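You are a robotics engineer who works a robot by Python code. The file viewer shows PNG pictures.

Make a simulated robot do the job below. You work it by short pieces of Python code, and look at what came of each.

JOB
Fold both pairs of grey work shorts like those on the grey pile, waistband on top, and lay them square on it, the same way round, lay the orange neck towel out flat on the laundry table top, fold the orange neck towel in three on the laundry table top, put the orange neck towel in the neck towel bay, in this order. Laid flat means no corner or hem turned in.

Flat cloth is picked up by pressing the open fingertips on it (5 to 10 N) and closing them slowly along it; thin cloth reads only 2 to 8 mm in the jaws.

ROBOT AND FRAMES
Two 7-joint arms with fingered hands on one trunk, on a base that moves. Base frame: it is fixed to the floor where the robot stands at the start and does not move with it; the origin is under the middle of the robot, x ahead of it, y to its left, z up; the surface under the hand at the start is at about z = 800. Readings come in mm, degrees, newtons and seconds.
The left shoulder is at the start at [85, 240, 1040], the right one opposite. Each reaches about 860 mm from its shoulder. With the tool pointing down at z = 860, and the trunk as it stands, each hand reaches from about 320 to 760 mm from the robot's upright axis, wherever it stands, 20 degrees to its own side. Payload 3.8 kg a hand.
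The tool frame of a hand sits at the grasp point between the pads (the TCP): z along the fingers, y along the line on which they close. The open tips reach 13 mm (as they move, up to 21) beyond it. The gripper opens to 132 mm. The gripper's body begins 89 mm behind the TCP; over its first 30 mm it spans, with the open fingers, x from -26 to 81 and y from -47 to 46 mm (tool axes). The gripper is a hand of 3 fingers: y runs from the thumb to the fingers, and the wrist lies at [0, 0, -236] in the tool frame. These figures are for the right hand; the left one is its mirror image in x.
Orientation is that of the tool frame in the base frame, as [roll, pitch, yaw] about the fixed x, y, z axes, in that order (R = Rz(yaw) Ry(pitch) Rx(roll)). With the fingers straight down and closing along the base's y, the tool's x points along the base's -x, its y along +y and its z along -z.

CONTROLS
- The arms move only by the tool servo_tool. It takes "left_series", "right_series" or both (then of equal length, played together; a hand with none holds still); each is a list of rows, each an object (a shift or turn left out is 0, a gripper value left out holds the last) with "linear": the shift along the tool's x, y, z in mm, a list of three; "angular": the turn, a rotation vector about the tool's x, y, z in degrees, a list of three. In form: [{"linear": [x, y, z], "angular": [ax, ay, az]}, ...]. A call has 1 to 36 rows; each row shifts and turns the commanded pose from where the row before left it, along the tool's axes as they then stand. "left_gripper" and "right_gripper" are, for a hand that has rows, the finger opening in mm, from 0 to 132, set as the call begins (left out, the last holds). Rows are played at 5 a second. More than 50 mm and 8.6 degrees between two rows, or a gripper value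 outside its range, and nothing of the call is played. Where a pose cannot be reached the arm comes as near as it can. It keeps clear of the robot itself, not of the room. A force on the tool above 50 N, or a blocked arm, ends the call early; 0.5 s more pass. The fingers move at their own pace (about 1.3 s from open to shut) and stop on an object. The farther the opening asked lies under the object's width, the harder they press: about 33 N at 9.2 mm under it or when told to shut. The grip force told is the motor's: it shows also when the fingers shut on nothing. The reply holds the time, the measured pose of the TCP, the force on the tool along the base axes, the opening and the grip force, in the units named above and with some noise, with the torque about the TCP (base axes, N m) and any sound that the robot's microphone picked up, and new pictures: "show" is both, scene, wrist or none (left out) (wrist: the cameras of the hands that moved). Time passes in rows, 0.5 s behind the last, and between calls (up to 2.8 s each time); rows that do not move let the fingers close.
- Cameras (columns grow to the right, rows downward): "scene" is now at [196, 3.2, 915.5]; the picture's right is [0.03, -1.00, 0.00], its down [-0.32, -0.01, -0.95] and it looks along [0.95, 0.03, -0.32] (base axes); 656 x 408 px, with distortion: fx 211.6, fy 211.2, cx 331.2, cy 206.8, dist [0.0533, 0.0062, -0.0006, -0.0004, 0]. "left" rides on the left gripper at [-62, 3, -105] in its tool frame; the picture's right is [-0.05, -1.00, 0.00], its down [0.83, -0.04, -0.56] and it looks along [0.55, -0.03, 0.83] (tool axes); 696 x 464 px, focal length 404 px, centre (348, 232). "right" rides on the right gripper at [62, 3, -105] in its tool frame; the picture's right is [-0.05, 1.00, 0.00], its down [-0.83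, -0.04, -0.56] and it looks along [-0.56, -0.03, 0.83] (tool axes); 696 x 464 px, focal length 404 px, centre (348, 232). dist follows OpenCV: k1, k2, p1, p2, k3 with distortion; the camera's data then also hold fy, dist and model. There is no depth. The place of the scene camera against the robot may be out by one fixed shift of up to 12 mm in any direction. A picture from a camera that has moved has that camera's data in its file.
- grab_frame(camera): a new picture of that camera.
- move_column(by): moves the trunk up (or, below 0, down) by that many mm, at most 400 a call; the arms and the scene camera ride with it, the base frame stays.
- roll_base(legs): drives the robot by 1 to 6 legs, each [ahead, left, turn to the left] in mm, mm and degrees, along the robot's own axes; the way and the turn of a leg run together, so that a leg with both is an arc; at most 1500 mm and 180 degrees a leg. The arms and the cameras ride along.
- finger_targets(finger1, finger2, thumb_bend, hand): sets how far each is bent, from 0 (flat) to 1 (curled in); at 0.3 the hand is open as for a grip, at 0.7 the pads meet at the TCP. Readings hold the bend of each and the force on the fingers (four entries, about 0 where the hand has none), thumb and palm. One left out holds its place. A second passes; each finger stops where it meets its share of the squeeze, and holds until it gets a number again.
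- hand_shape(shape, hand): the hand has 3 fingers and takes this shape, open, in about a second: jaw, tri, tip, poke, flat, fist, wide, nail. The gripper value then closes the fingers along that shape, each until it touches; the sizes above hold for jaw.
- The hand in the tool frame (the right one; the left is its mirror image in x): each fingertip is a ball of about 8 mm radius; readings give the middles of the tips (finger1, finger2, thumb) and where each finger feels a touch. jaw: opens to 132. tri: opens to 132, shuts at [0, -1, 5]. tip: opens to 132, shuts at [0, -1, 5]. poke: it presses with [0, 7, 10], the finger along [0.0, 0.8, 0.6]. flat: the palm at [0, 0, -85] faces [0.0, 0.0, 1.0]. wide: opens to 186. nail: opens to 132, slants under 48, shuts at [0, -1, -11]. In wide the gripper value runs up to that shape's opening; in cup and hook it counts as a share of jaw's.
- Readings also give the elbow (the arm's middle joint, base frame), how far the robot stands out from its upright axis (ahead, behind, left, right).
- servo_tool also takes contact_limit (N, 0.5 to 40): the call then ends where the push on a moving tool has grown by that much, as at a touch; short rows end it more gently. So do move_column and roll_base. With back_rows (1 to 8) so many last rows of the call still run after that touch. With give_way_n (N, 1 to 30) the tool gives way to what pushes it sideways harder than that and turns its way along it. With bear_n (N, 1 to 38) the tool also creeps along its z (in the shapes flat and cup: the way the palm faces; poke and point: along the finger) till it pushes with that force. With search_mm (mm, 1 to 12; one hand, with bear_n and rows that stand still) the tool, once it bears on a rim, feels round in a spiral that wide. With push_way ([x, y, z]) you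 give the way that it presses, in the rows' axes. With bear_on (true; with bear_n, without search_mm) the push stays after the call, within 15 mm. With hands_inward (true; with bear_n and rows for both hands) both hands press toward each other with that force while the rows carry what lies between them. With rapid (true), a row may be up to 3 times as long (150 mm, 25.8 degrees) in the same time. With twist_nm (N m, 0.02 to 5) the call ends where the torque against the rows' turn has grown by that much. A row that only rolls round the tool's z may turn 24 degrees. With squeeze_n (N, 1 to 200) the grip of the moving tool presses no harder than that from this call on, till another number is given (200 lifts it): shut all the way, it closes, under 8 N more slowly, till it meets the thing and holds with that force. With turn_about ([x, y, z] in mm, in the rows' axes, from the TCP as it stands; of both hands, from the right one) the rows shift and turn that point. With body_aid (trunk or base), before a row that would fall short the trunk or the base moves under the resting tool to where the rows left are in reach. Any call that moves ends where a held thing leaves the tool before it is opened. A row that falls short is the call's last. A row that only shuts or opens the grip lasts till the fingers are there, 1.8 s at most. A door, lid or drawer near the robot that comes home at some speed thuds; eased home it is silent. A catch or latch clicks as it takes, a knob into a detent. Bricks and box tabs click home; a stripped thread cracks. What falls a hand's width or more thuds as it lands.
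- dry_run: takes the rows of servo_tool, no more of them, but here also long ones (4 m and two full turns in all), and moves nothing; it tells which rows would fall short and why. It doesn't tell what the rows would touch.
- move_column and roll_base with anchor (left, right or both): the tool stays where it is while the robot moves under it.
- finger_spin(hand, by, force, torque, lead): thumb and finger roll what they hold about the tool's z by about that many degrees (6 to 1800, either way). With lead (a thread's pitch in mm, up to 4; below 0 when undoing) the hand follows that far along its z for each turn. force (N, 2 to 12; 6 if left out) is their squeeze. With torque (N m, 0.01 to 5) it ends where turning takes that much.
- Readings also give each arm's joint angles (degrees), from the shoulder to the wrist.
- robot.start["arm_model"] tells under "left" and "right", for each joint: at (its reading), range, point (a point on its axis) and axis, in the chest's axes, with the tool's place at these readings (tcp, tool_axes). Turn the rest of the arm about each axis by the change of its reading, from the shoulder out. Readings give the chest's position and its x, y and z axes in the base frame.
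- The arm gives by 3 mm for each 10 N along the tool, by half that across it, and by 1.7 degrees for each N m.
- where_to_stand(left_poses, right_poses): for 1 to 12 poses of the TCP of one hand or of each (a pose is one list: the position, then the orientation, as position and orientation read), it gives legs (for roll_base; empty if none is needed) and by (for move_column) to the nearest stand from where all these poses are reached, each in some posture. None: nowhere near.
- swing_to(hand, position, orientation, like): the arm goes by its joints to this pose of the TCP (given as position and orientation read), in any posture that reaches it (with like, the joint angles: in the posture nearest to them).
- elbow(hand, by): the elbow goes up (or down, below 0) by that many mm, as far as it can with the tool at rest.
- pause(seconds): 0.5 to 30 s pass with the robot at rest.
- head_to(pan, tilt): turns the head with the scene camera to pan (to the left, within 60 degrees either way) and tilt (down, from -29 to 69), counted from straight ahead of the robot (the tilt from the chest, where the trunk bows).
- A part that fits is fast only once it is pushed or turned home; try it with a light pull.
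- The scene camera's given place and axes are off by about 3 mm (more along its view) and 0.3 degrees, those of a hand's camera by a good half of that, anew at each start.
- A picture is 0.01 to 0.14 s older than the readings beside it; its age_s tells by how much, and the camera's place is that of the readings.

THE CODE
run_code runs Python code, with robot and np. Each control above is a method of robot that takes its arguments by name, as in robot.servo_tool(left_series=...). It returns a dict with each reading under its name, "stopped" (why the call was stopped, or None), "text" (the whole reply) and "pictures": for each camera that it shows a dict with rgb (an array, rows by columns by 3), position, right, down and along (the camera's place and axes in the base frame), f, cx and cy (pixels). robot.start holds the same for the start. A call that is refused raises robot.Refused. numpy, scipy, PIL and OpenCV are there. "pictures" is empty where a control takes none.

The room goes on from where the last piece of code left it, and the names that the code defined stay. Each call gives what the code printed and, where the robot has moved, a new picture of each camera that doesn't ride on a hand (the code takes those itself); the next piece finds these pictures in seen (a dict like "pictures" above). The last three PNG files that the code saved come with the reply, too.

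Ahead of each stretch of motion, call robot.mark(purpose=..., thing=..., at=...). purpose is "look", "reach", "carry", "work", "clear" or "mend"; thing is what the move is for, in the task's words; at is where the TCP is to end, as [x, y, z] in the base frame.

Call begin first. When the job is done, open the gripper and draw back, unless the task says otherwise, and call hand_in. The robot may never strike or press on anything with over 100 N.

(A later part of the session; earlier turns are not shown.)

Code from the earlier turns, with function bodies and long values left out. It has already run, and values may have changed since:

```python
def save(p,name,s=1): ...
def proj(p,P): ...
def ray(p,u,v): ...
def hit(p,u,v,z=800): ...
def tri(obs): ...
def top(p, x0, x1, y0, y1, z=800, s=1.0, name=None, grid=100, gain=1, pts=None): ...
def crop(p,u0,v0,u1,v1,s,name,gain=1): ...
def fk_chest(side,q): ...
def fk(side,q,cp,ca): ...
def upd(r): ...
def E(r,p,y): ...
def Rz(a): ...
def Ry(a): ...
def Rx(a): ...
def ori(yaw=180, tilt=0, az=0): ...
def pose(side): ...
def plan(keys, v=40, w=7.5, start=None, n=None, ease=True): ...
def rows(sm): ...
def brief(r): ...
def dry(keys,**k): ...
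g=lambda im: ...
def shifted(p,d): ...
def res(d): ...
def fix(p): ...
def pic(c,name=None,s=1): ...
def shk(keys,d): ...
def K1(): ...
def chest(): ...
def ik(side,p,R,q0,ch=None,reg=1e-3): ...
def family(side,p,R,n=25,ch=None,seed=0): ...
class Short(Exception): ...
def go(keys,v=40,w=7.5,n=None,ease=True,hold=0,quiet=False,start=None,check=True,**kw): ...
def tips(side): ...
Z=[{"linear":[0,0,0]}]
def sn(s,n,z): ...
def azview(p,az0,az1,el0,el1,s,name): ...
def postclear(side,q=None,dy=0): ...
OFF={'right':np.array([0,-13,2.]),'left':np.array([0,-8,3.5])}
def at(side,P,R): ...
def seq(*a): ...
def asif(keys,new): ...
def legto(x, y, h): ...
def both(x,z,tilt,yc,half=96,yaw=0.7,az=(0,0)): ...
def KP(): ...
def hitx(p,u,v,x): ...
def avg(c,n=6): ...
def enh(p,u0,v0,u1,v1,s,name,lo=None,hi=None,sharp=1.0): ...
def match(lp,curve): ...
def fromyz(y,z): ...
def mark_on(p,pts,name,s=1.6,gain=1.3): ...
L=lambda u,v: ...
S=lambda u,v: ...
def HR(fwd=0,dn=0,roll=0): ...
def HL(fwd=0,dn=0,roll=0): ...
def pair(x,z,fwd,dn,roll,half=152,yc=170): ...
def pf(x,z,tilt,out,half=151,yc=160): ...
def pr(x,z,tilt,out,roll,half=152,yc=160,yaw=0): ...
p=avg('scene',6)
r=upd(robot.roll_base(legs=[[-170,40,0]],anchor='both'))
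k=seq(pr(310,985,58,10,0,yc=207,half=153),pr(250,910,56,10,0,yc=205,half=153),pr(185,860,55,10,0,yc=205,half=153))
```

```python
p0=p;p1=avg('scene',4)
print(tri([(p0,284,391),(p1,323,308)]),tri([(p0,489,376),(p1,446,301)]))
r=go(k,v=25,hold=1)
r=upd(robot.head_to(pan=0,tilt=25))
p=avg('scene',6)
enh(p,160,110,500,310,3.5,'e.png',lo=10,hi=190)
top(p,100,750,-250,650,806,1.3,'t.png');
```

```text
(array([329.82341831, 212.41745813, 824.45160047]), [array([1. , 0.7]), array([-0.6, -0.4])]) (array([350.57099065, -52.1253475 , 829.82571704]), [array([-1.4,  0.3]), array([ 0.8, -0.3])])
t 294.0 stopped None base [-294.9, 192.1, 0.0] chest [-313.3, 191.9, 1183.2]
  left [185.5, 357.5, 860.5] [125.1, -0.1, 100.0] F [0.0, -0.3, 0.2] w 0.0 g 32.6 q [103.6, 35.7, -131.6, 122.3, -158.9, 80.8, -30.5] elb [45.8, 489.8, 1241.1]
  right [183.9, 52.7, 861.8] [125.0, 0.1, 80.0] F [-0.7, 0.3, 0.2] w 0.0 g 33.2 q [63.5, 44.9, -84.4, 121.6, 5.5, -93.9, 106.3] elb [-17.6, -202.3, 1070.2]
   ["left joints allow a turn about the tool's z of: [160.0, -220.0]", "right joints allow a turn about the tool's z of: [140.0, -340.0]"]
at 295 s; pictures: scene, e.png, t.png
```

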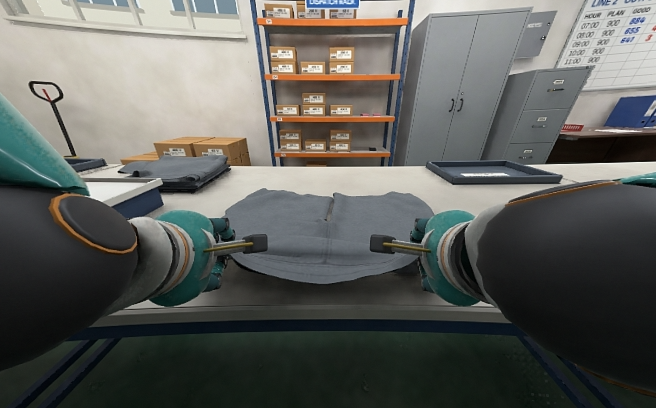

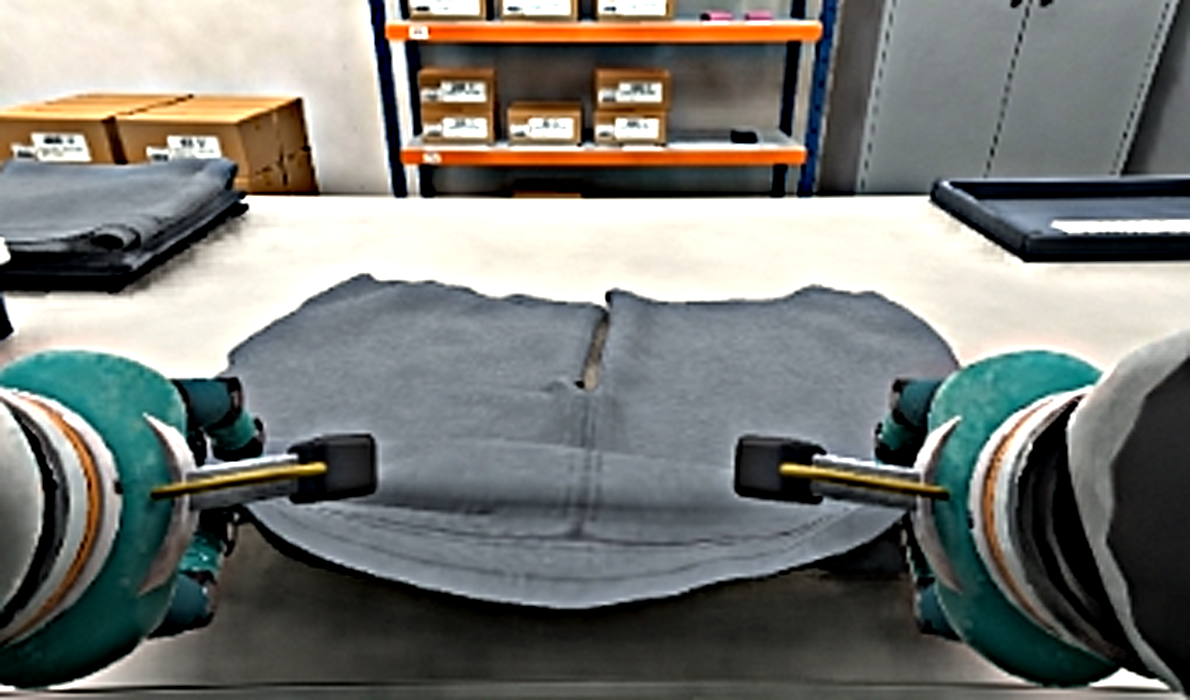

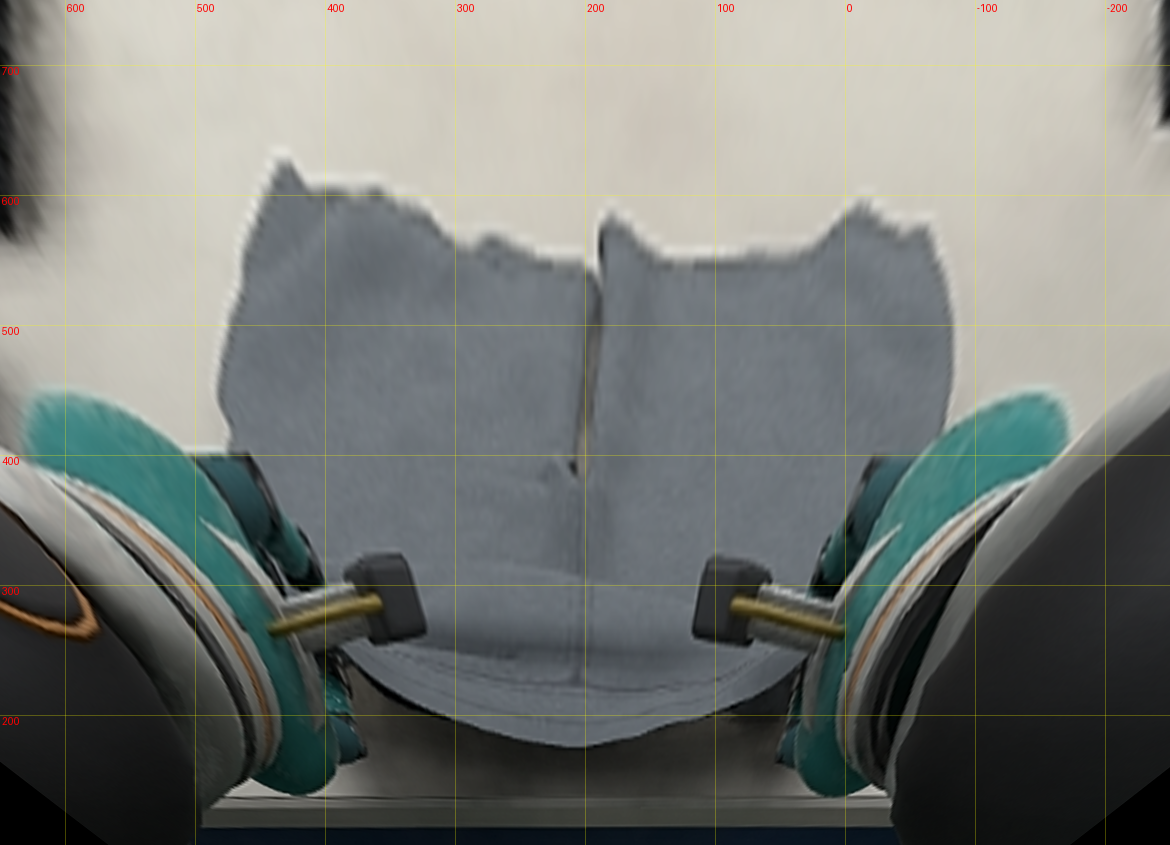

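```python
save(pic('left'),'l.png',1.3);save(pic('right'),'r.png',1.3)
p=avg('scene',10)
enh(p,215,175,445,245,6,'e.png',lo=40,hi=190)
```

```text
at 295 s; pictures: l.png, r.png, e.png
```

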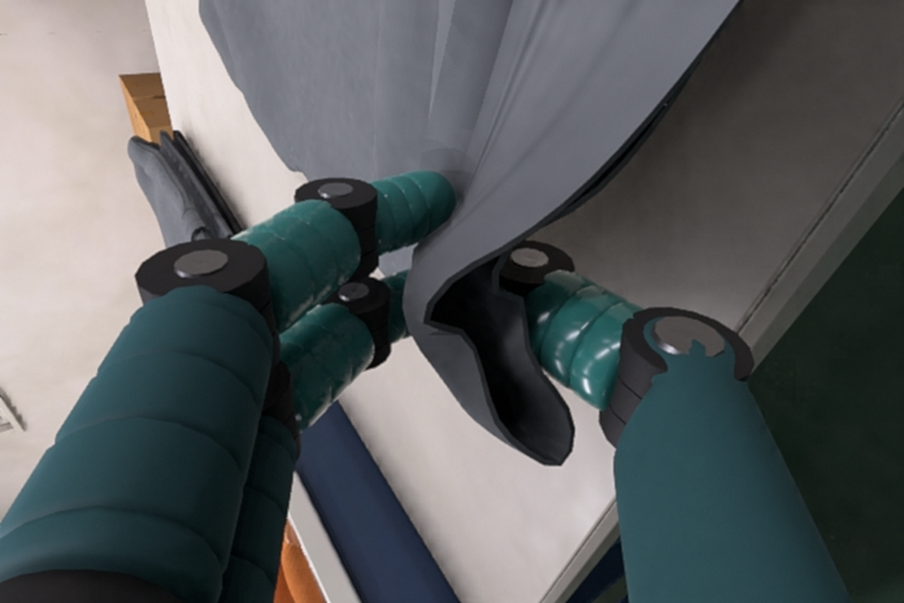

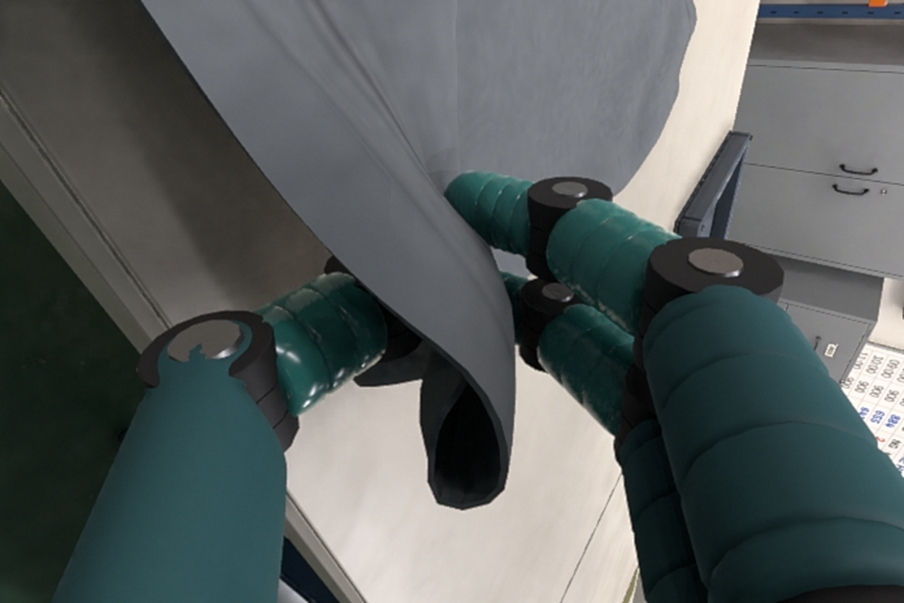

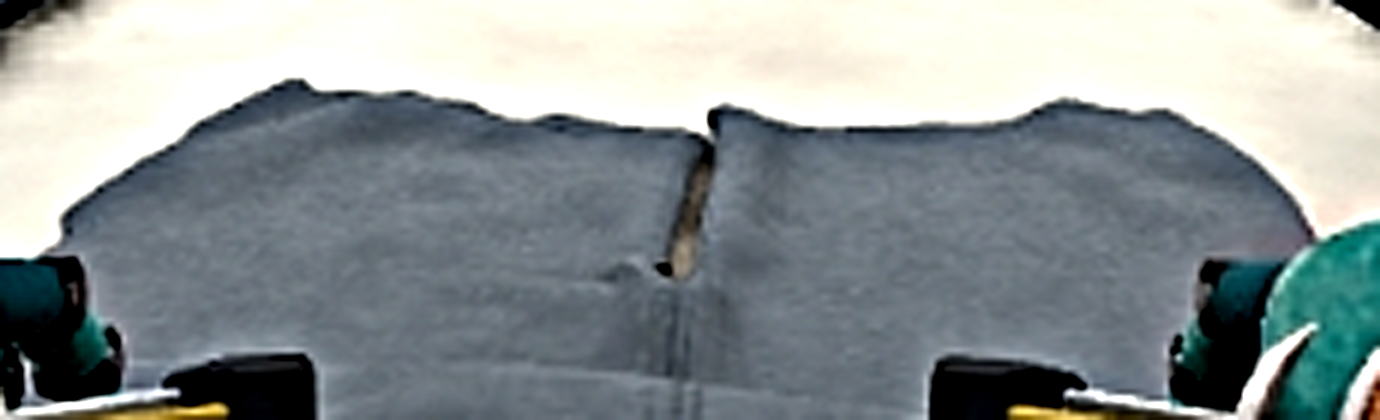

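```python
robot.mark(purpose='carry',thing='grey work shorts (second pair)',at=[155,205,840])
r=go(seq(pr(155,840,58,10,0,yc=205,half=155)),v=15,contact_limit=8)
robot.mark(purpose='clear',thing='grey work shorts (second pair)',at=[80,205,880])
r=go(seq(pr(150,843,58,10,0,yc=205,half=157)),n=3,left_gripper=50,right_gripper=50,quiet=True)
k=seq(pr(115,848,58,10,0,yc=205,half=175),pr(85,865,55,10,0,yc=205,half=215),pr(110,930,50,10,0,yc=205,half=260))
dry(k,v=25)
save(pic('left'),'l.png',1);save(pic('right'),'r.png',1)
```

```text
t 297.1 stopped None base [-294.9, 192.1, 0.0] chest [-312.9, 191.8, 1182.9]
  left [155.4, 358.6, 840.9] [121.6, 0.1, 99.8] F [-0.7, -1.1, -0.8] w 0.0 g 32.6 q [98.2, 32.0, -133.4, 124.4, -164.1, 90.9, -25.7] elb [51.9, 482.0, 1200.6]
  right [156.3, 50.4, 838.4] [122.2, 0.0, 80.0] F [-0.6, 1.9, -0.1] w 0.0 g 33.1 q [60.2, 43.3, -89.3, 123.1, -2.8, -97.9, 110.0] elb [-26.5, -203.2, 1047.0]
   ["left joints allow a turn about the tool's z of: [160.0, -200.0]", "right joints allow a turn about the tool's z of: [140.0, -340.0]"]
9 rows; left hand would fall short: row 5, 6 (row 5: joint 3, 5 at its end (1 is at the shoulder); short by 23.0 mm and 2.0 degrees; another posture of the arm reaches the last pose; with body_aid the robot looks for a place from which the rows are in reach)
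right hand would fall short: row 6, 7, 8 (row 6: joint 4 at its end (1 is at the shoulder); short by 9.0 mm and 1.0 degrees; the last pose is in reach with the trunk moved by -350.0 mm; with body_aid the robot looks for a place from which the rows are in reach)
left fingertips at the last pose, as now bent (base frame): [[138.0, 457.0, 952.0], [132.0, 480.0, 952.0], [90.0, 461.0, 900.0]]
right fingertips at the last pose, as now bent (base frame): [[136.0, -47.0, 951.0], [132.0, -71.0, 951.0], [90.0, -51.0, 900.0]]
at 298 s; pictures: scene, l.png, r.png
```

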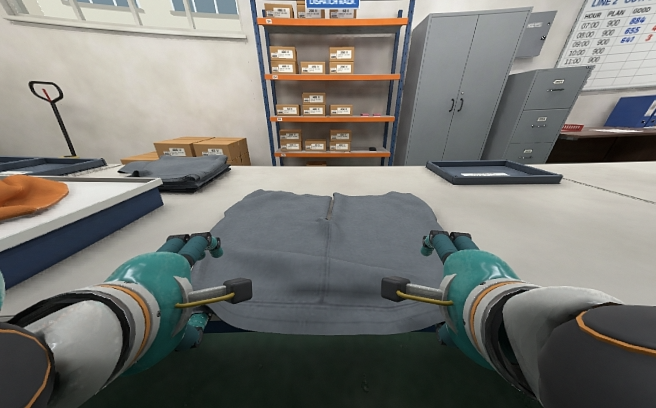

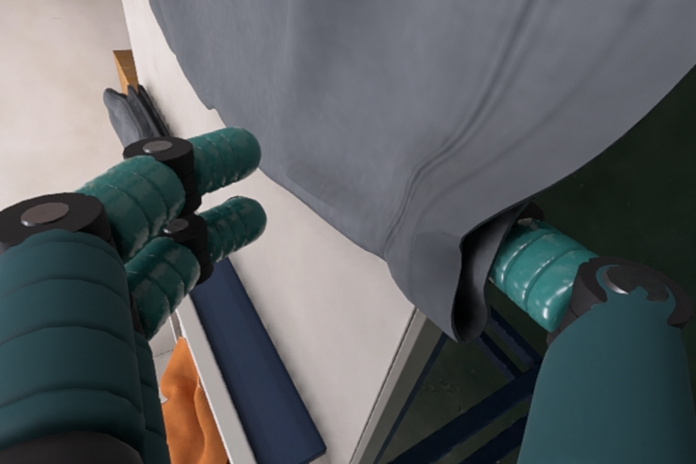

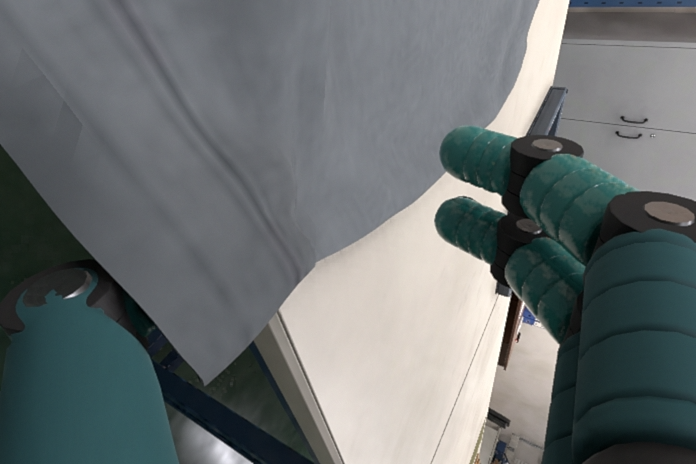

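```python
k={'left':[([140,405,846],ori(100,58,10)),([145,450,870],ori(105,55,10)),([215,480,1000],ori(140,42,5)),([275,470,1100],ori(177,31,0))],
   'right':[([140,5,846],ori(80,58,-10)),([145,-40,870],ori(75,55,-10)),([215,-70,1000],ori(40,42,-5)),([275,-70,1100],ori(3,31,0))]}
dry(k,v=35)
```

```text
15 rows; left hand would fall short: row 2, 3 (row 2: joint 3, 5 at its end (1 is at the shoulder); short by 8.0 mm and 0.0 degrees; another posture of the arm reaches the last pose; with body_aid the robot looks for a place from which the rows are in reach)
left fingertips at the last pose, as now bent (base frame): [[289.0, 502.0, 1101.0], [268.0, 502.0, 1090.0], [275.0, 434.0, 1095.0]]
right fingertips at the last pose, as now bent (base frame): [[289.0, -102.0, 1101.0], [269.0, -103.0, 1089.0], [275.0, -34.0, 1094.0]]
at 298 s; pictures: scene
```

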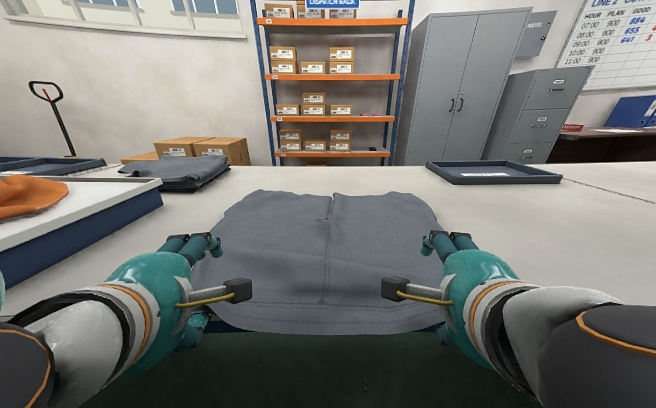

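```python
k['left']=[([140,405,848],ori(110,55,22)),([145,450,875],ori(118,50,28)),([215,480,1000],ori(145,40,15)),([275,470,1100],ori(177,31,0))]
r=go(k,v=35)
robot.mark(purpose='reach',thing='hem corners of the second shorts',at=[560,200,970])
r=upd(robot.roll_base(legs=[[270,0,0]]))
r=upd(robot.move_column(by=-100));brief(r)
pl=pic('left','l.png',1.3);pr_=pic('right','r.png',1.3)
```

```text
t 301.8 stopped None base [-294.9, 192.1, 0.0] chest [-312.8, 191.9, 1182.8]
  left [273.7, 468.2, 1100.0] [178.5, 31.1, 176.7] F [0.6, -0.5, -0.3] w 50.1 g 0.1 q [121.3, 76.0, -108.2, 102.4, -89.2, 56.7, -40.9] elb [-84.7, 652.2, 1348.0]
  right [273.6, -70.6, 1098.5] [178.3, -30.6, 3.5] F [-0.5, -0.6, -1.8] w 51.2 g 0.0 q [82.9, 70.0, -53.5, 102.0, 74.4, -83.5, 137.2] elb [-49.7, -281.3, 1230.7]
   ["left joints allow a turn about the tool's z of: [130.0, -210.0]", "right joints allow a turn about the tool's z of: [50.0, -310.0]"]
t 306.1 stopped None base [-26.8, 196.2, -0.2] chest [17.5, 191.6, 1080.8]
  left [546.1, 468.0, 1000.6] [178.4, 31.3, 176.3] F [0.1, 1.3, 0.4] w 50.1 g 0.1 q [100.2, 86.3, -52.6, 115.4, -100.6, 82.5, -38.0] elb [236.2, 694.1, 1141.3]
  right [543.8, -72.0, 1000.8] [177.8, -30.9, 3.9] F [-0.5, 0.0, -1.2] w 51.2 g 0.1 q [81.0, 67.9, -20.7, 114.6, 66.8, -104.7, 137.6] elb [280.4, -281.3, 1041.5]
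at 306 s; pictures: scene, l.png, r.png
```

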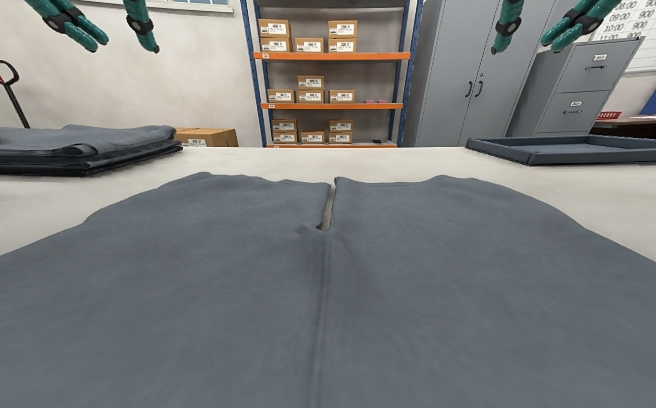

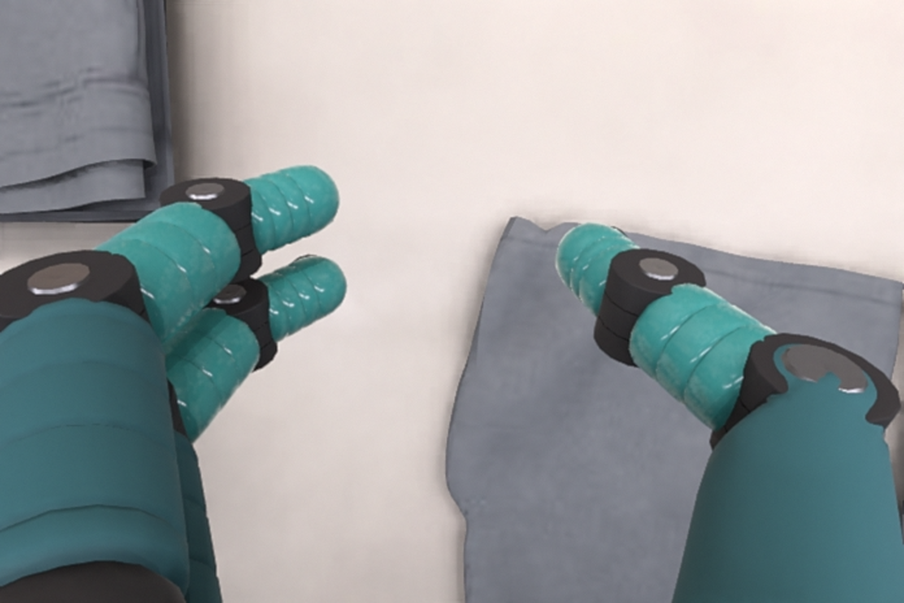

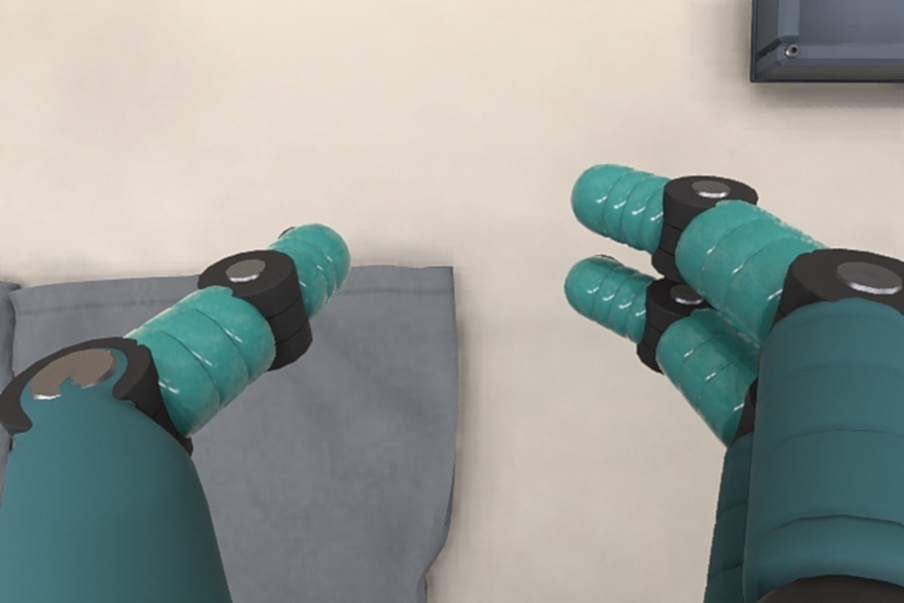

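```python
a=top(pl,330,700,180,600,808,2,'tl.png',grid=50);b=top(pr_,330,700,-200,220,808,2,'tr.png',grid=50)
print(hit(pl,512/1.3,217/1.3,812),hit(pl,448/1.3,470/1.3,808),hit(pl,902/1.3,283/1.3,808))
print(hit(pr_,452/1.3,266/1.3,808),hit(pr_,455/1.3,470/1.3,808),hit(pr_,15/1.3,288/1.3,808))
ps=avg('scene',5);print(ps['position'])
print(tri([(pl,512/1.3,217/1.3),(ps,205,172)]))
top(ps,230,700,-200,600,808,1.4,'t.png',grid=50);
```

```text
[579.50578445 431.48157228 812.        ] [428.08031307 470.25520425 808.        ] [538.96583381 197.4053687  808.        ]
[549.89027365 -74.62442418 808.        ] [425.62686647 -76.66004438 808.        ] [536.31338009 186.90996759 808.        ]
[178.94133614 193.7520606  929.28433166]
(array([579.03719543, 431.99564222, 815.38062497]), [array([-0.2,  0.1]), array([ 0.1, -0. ])])
at 306 s; pictures: tl.png, tr.png, t.png
```

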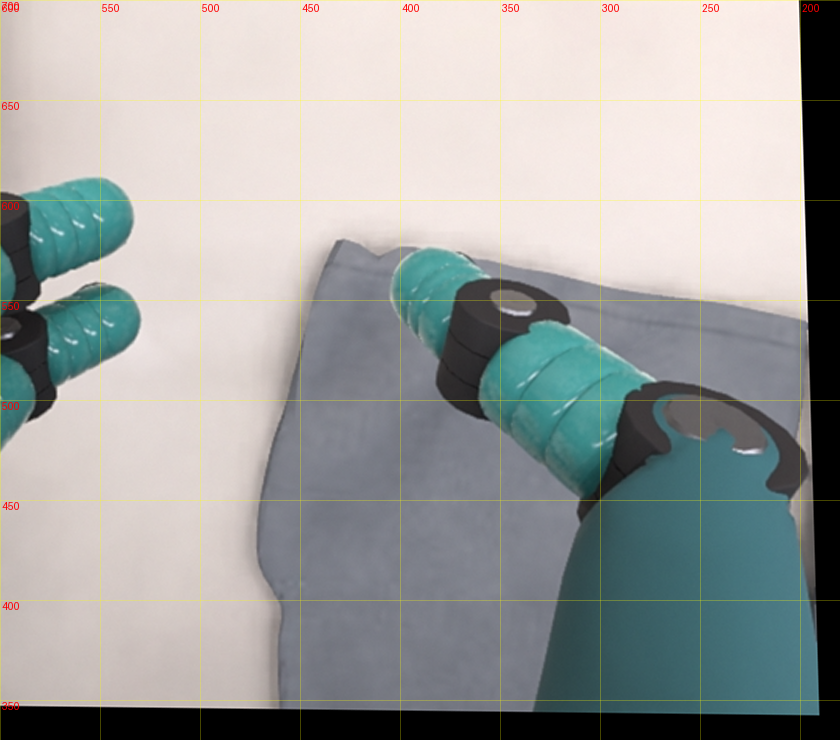

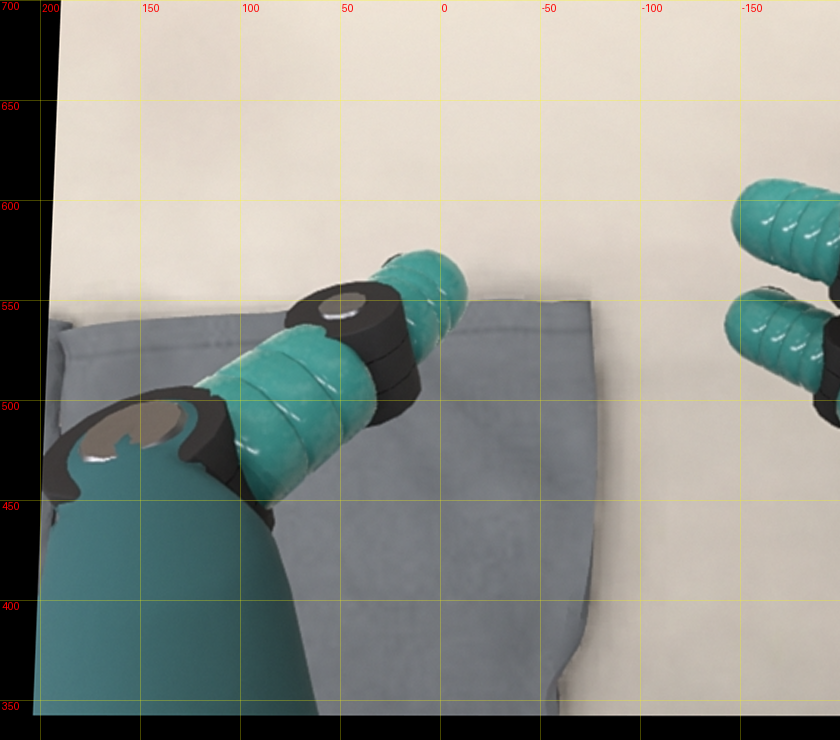

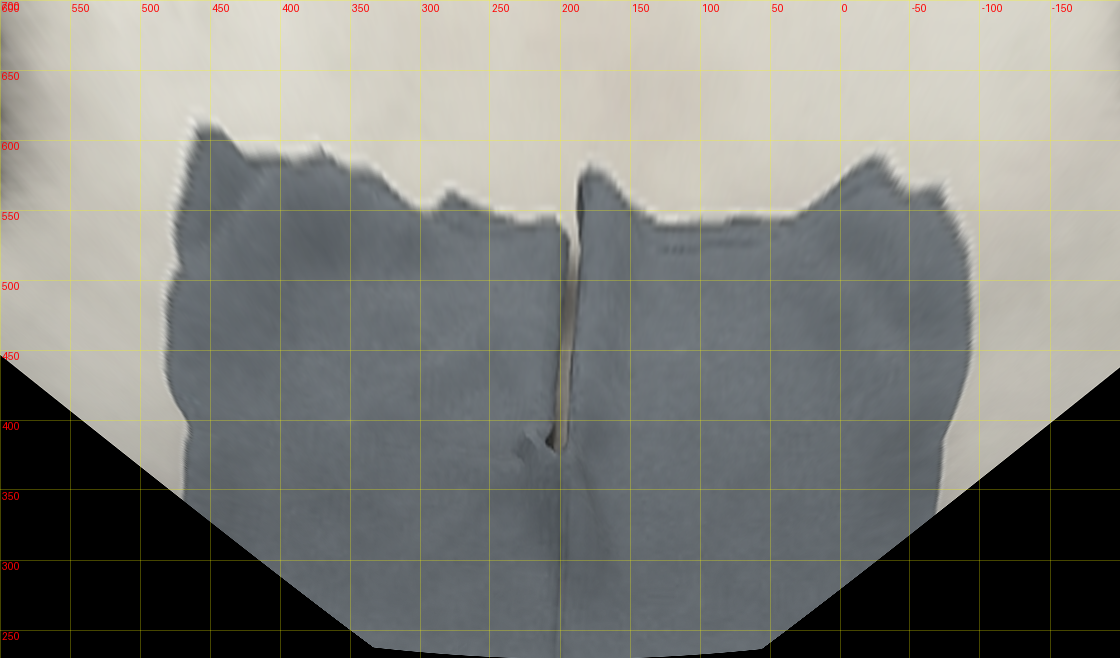

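```python
RR=Rz(6)*Rx(-3)*ori(0,28,0); RL=Rz(-16)*Rx(3)*ori(180,28,0)
PR=np.array([524,-53,838.]);PL=np.array([548,417,838.])
robot.mark(purpose='reach',thing='hem corners of the second shorts',at=list(PR))
r=go({'left':[(PL,RL)],'right':[(PR,RR)]},v=35,left_gripper=56,right_gripper=56,hold=1)
print(tips('left'),tips('right'))
pl=pic('left','l.png',1.2);pr_=pic('right','r.png',1.2)
print(OFF)
```

```text
t 308.1 stopped None base [-26.8, 196.2, -0.2] chest [17.4, 192.4, 1080.8]
  left [548.8, 416.3, 836.2] [176.6, 28.0, 162.4] F [0.0, 0.3, 0.5] w 55.1 g 0.1 q [87.2, 76.8, -62.5, 116.3, -116.2, 67.7, -40.9] elb [264.3, 680.5, 1071.4]
  right [525.7, -51.8, 836.5] [177.3, -27.9, 6.9] F [0.2, 0.7, -0.1] w 55.9 g 0.1 q [64.4, 65.6, -31.3, 120.4, 53.4, -89.5, 141.1] elb [246.8, -291.1, 977.9]
   ["left joints allow a turn about the tool's z of: [130.0, -260.0]", "right joints allow a turn about the tool's z of: [60.0, -330.0]"]
[[571.2 446.4 839. ]
 [551.  454.3 828. ]
 [540.5 380.1 831. ]] [[542.  -86.4 839.2]
 [521.3 -88.2 827.8]
 [523.6 -14.5 831.1]]
{'right': array([  0., -13.,   2.]), 'left': array([ 0. , -8. ,  3.5])}
at 308 s; pictures: scene, l.png, r.png
```

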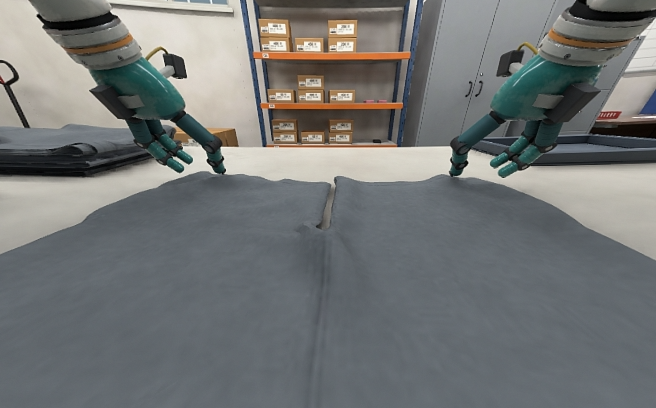

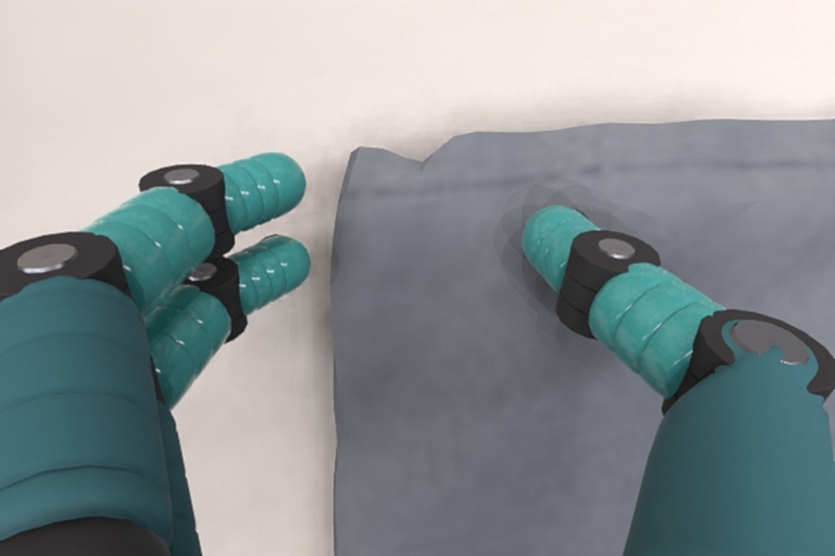

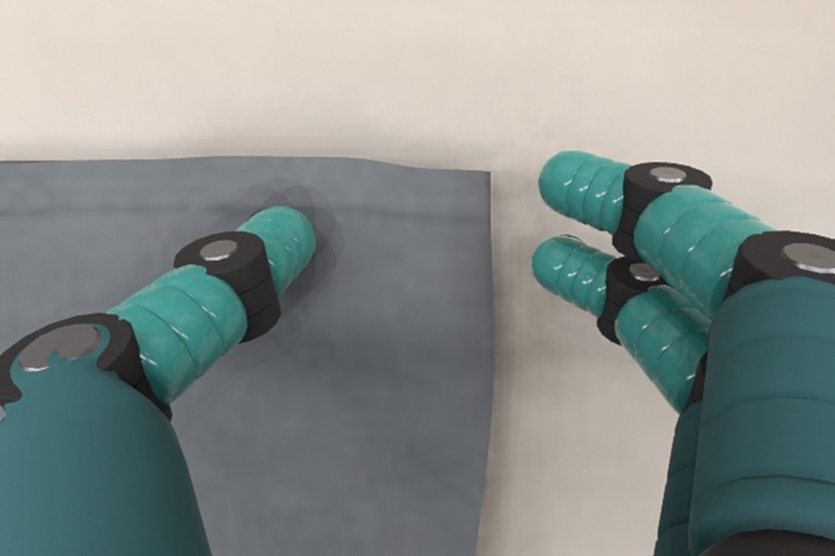

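```python
r=go({'left':[([546,419,819.5],RL)],'right':[([521,-53,819.5],RR)]},n=3,hold=2,ease=False)
print(tips('left'),tips('right'))
rowsL=[{"linear":[0,-14/6,0]}]*6+Z*2
r=upd(robot.servo_tool(left_series=rowsL,right_series=rowsL,left_gripper=0,right_gripper=0,bear_n=3,squeeze_n=200));brief(r)
print(tips('left'),tips('right'))
pl=pic('left','l.png',1.2);pr_=pic('right','r.png',1.2)
```

```text
t 309.1 stopped None base [-26.8, 196.2, -0.2] chest [17.3, 192.4, 1080.8]
  left [544.9, 419.6, 818.6] [176.7, 28.0, 162.4] F [-0.6, 0.5, 0.4] w 55.1 g 0.0 q [85.2, 76.6, -63.1, 116.5, -118.5, 66.2, -40.2] elb [263.0, 683.4, 1066.8]
  right [519.4, -54.8, 818.4] [176.5, -27.8, 7.6] F [-0.5, -1.2, 0.2] w 55.9 g 0.2 q [62.0, 65.7, -32.0, 121.1, 51.4, -87.9, 141.0] elb [240.0, -293.8, 971.1]
   ["left joints allow a turn about the tool's z of: [140.0, -260.0]", "right joints allow a turn about the tool's z of: [60.0, -330.0]"]
[[567.3 449.7 821.3]
 [547.2 457.6 810.4]
 [536.6 383.4 813.5]] [[535.9 -89.3 821.5]
 [515.2 -91.3 810.1]
 [517.1 -17.6 812.6]]
t 311.2 stopped None base [-26.8, 196.2, -0.2] chest [15.5, 191.1, 1081.2]
  left [541.5, 405.4, 819.9] [176.5, 27.8, 162.3] F [0.4, 0.9, 5.4] w 0.1 g 0.0 q [86.0, 74.6, -63.2, 116.9, -119.3, 68.3, -38.4] elb [271.7, 675.0, 1061.5]
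  right [519.8, -40.4, 820.2] [176.3, -28.0, 7.8] F [0.3, -0.7, 5.8] w 4.7 g 0.1 q [63.6, 63.5, -33.2, 121.3, 50.0, -89.8, 142.2] elb [246.2, -283.9, 963.3]
   ["left joints allow a turn about the tool's z of: [140.0, -260.0]", "right joints allow a turn about the tool's z of: [60.0, -340.0]"]
[[556.1 408.5 821.4]
 [538.6 423.5 809.8]
 [541.5 396.3 814.3]] [[534.5 -49.2 820.8]
 [514.1 -59.9 810.5]
 [520.9 -31.1 816.2]]
at 312 s; pictures: scene, l.png, r.png
```

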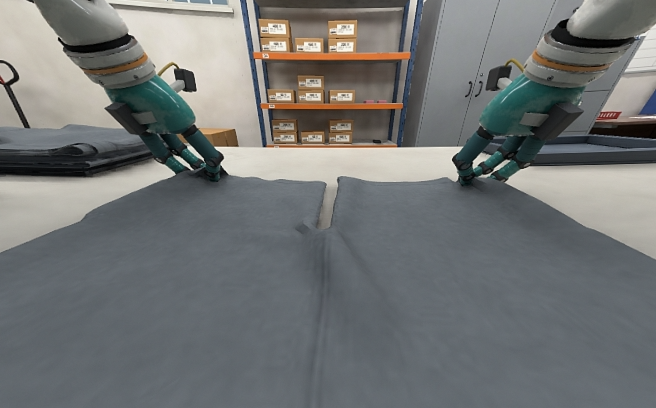

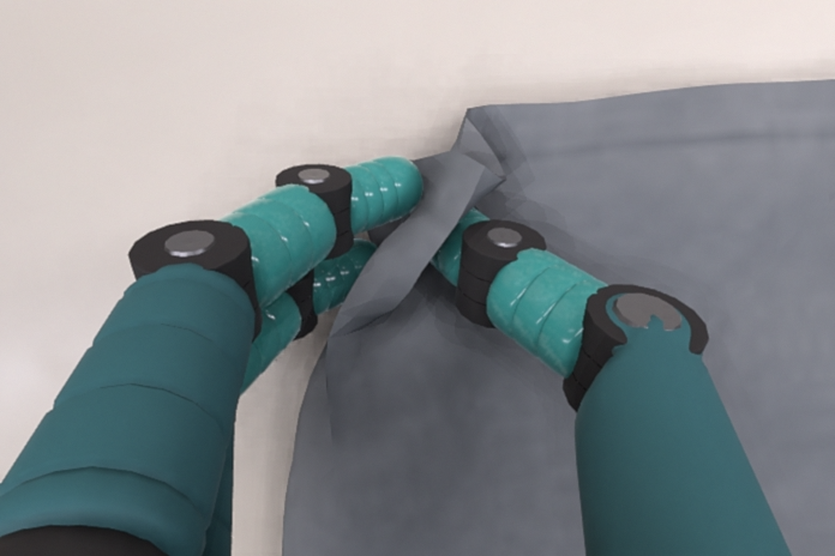

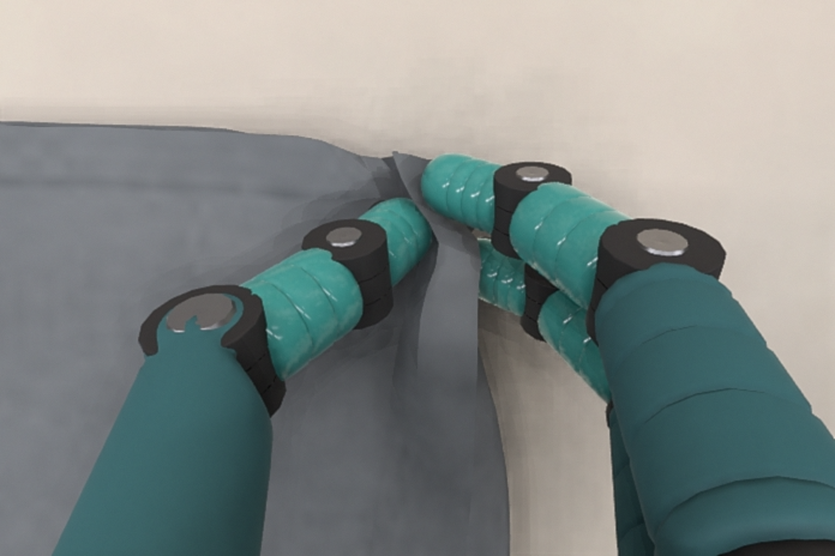

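```python
a=pose('left');b=pose('right')
r=go({'left':[(a[0]+[0,-2,4],a[1])],'right':[(b[0]+[0,0,4],b[1])]},n=2,hold=3,ease=False,left_gripper=0,right_gripper=0)
print(tips('left'),tips('right'))
pl=pic('left','l.png',1.2);pr_=pic('right','r.png',1.2)
```

```text
t 313.1 stopped None base [-26.8, 196.2, -0.2] chest [16.0, 191.1, 1081.1]
  left [541.7, 404.0, 822.8] [176.8, 27.6, 162.5] F [-0.2, 0.1, 0.8] w 0.1 g 32.5 q [86.3, 74.6, -63.0, 117.0, -118.8, 68.6, -38.4] elb [273.6, 672.9, 1061.8]
  right [520.8, -40.5, 821.8] [176.4, -27.8, 7.7] F [0.3, -0.6, 2.5] w 0.0 g 32.8 q [63.7, 63.5, -33.0, 121.4, 50.3, -90.0, 142.3] elb [248.2, -284.5, 965.2]
   ["left joints allow a turn about the tool's z of: [140.0, -260.0]", "right joints allow a turn about the tool's z of: [60.0, -330.0]"]
[[556.  403.1 822.5]
 [535.7 411.7 813.1]
 [541.3 396.2 819.4]] [[534.5 -43.8 822.4]
 [514.6 -48.3 811.2]
 [522.6 -34.3 817.8]]
at 313 s; pictures: scene, l.png, r.png
```

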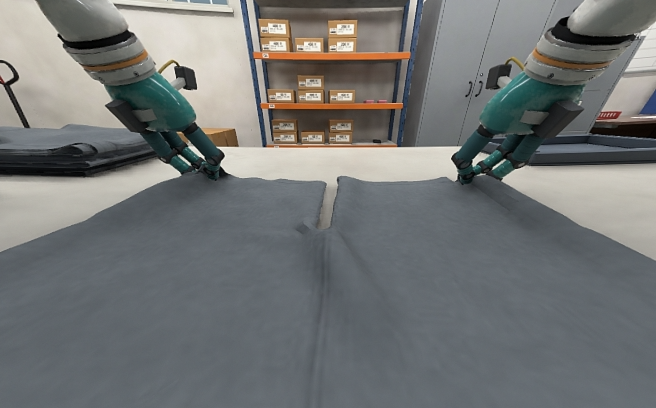

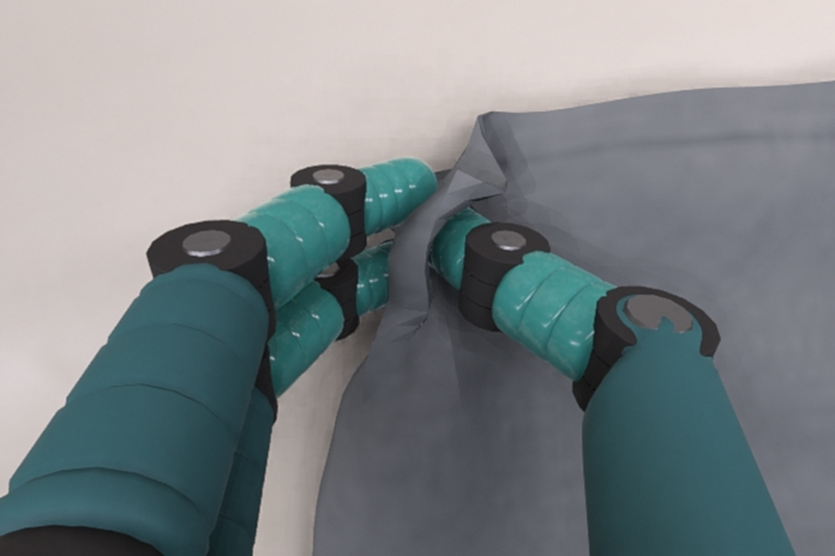

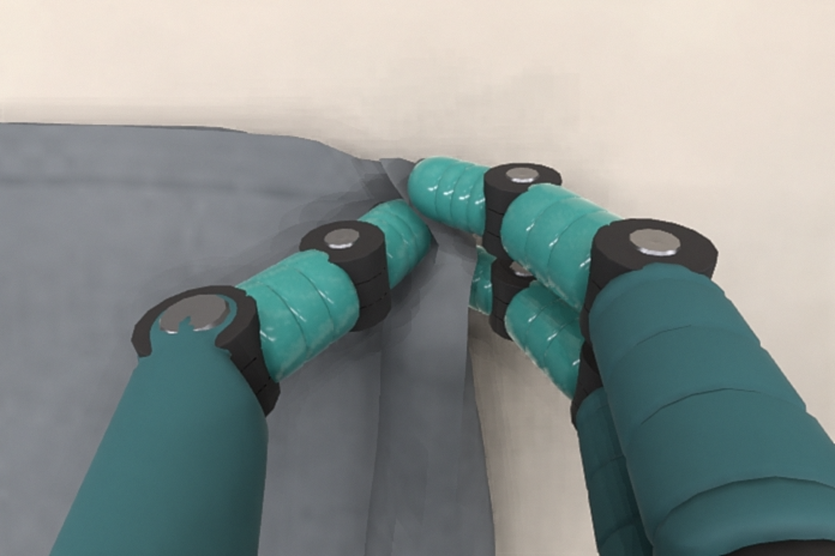

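```python
robot.mark(purpose='work',thing='grey work shorts (second pair)',at=[740,203,845])
k={'left':[([565,455,850],Rz(-4)*Rx(3)*ori(180,28,0)),([640,488,850],Rz(6)*Rx(3)*ori(180,30,0)),([740,494,840],Rz(8)*Rx(3)*ori(180,32,0))],
   'right':[([555,-65,850],Rz(0)*Rx(-3)*ori(0,28,0)),([640,-84,850],Rz(-6)*Rx(-3)*ori(0,30,0)),([740,-88,840],Rz(-6)*Rx(-3)*ori(0,32,0))]}
r=go(k,v=22,hold=2)
ps=avg('scene',5)
top(ps,230,900,-200,600,808,1.4,'t.png',grid=50);
pl=pic('left','l.png',1.2);pr_=pic('right','r.png',1.2)
```

```text
t 316.4 stopped None base [-26.8, 196.2, -0.2] chest [17.8, 191.8, 1081.2]
  left [739.5, 492.4, 839.4] [176.1, 32.4, -174.3] F [-0.1, -0.4, -0.3] w 0.1 g 32.8 q [95.7, 55.4, -62.3, 64.7, -120.4, 66.1, -48.0] elb [343.7, 587.9, 1045.6]
  right [739.2, -85.8, 838.2] [176.4, -31.9, -3.7] F [-0.2, 1.1, -0.6] w 0.0 g 14.9 q [86.2, 45.8, -37.2, 64.6, 43.3, -76.4, 123.1] elb [343.1, -176.7, 991.9]
   ["left joints allow a turn about the tool's z of: [130.0, -240.0]", "right joints allow a turn about the tool's z of: [100.0, -310.0]"]
at 316 s; pictures: scene, t.png, l.png, r.png
```

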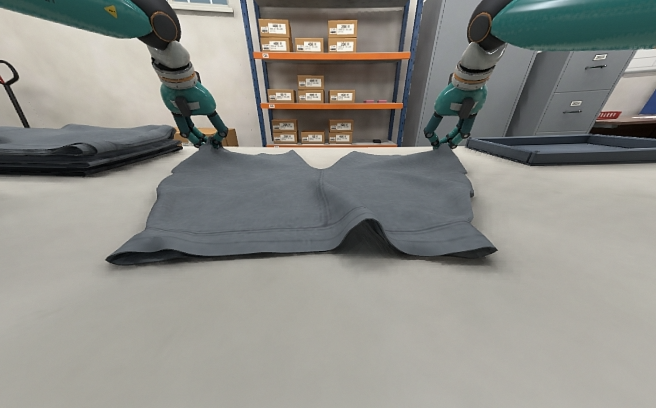

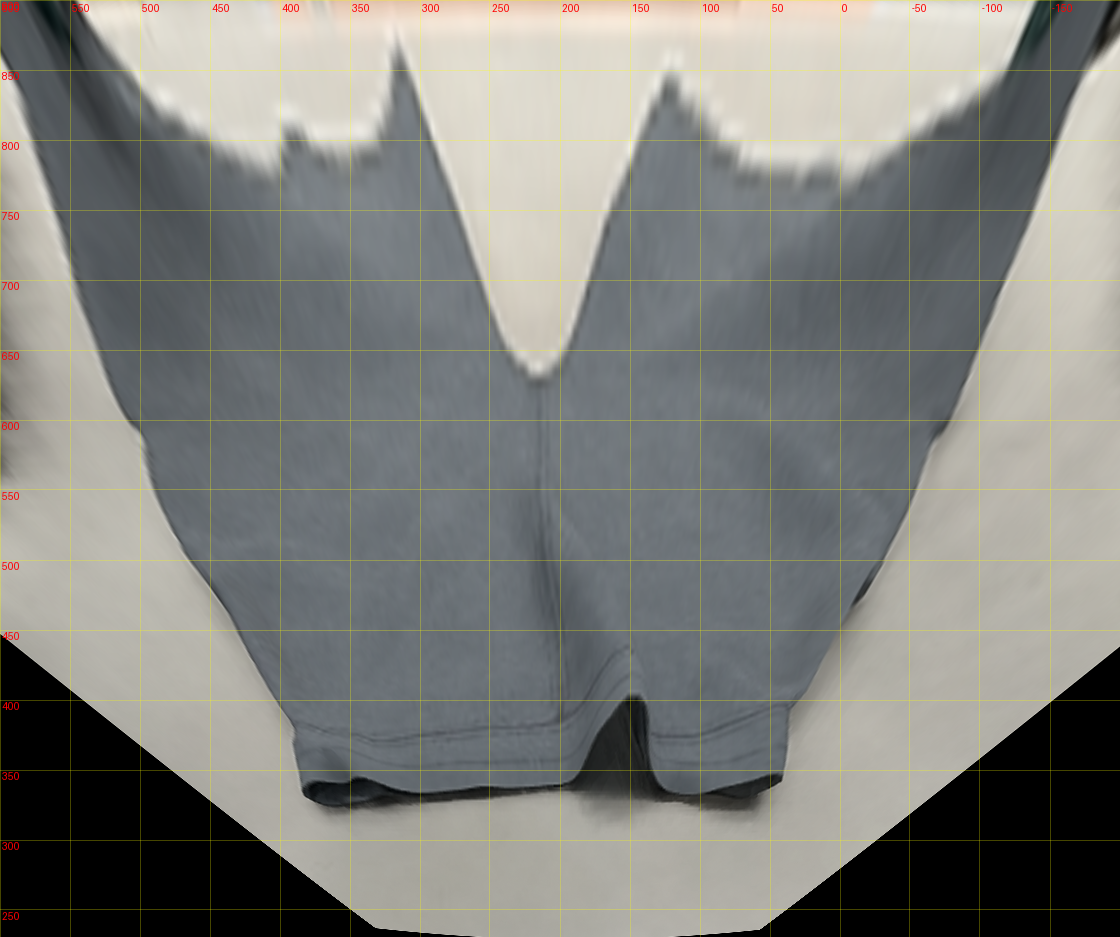

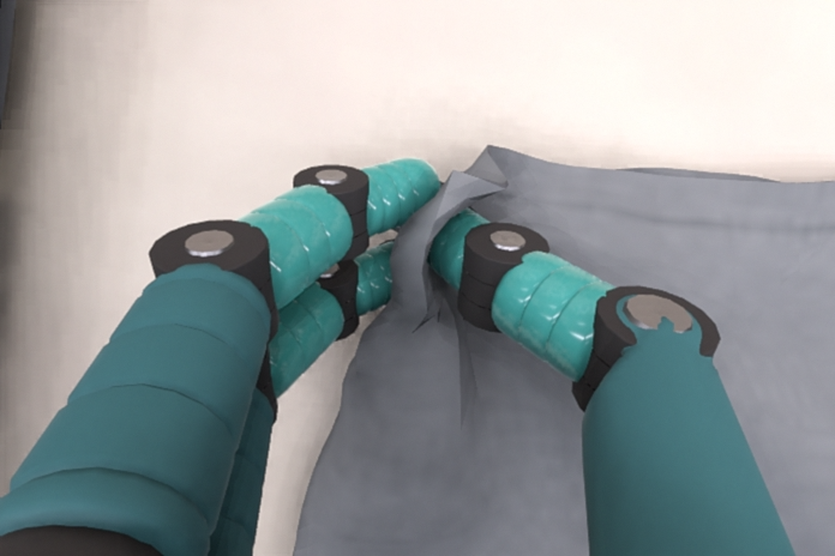

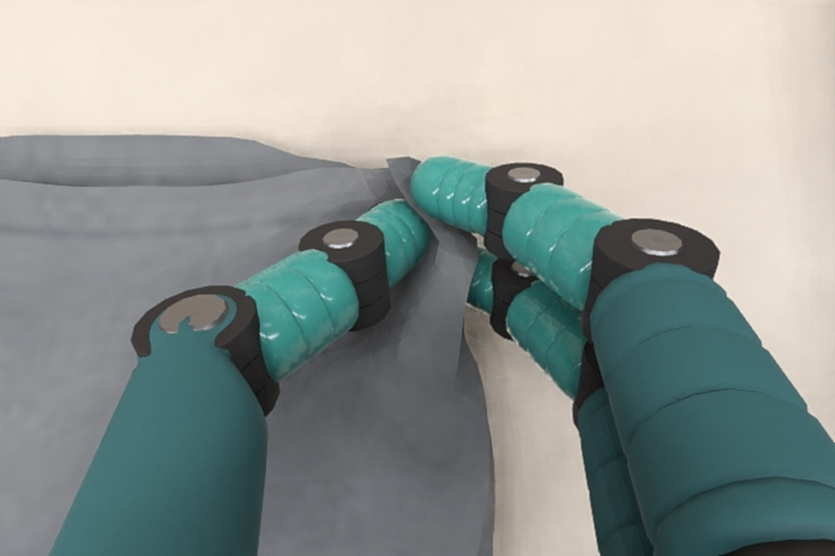

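```python
print(hit(ps,497,251,806),hit(ps,471,223,806),hit(ps,106,261,806),hit(ps,146,231,806))
RLn=Rz(4)*Rx(3)*ori(180,32,0)
robot.mark(purpose='clear',thing='left hem corner of the second shorts',at=[735,490,900])
r=go({'left':[([740,490,829],RLn)],'right':[([742,-82,838],pose('right')[1])]},n=2,ease=False,quiet=True,right_gripper=0)
r=go({'left':[([740,500,834],RLn),([738,505,850],RLn)]},n=4,ease=False,left_gripper=56,quiet=True)
RW=ori(183,3,93)
k={'left':[([715,490,930],ori(183,28,5)),([520,330,990],ori(183,12,20)),([365,75,900],RW)]}
dry(k)
pl=pic('left','l.png',1.2)
```

```text
[343.32728909  40.94875959 806.        ] [395.35101389  32.83297664 806.        ] [332.02640395 383.10991543 806.        ] [379.66732604 388.77483627 806.        ]
19 rows; every row is in reach
left fingertips at the last pose, as now bent (base frame): [[374.0, 113.0, 896.0], [350.0, 112.0, 896.0], [365.0, 40.0, 893.0]]
at 318 s; pictures: scene, l.png
```

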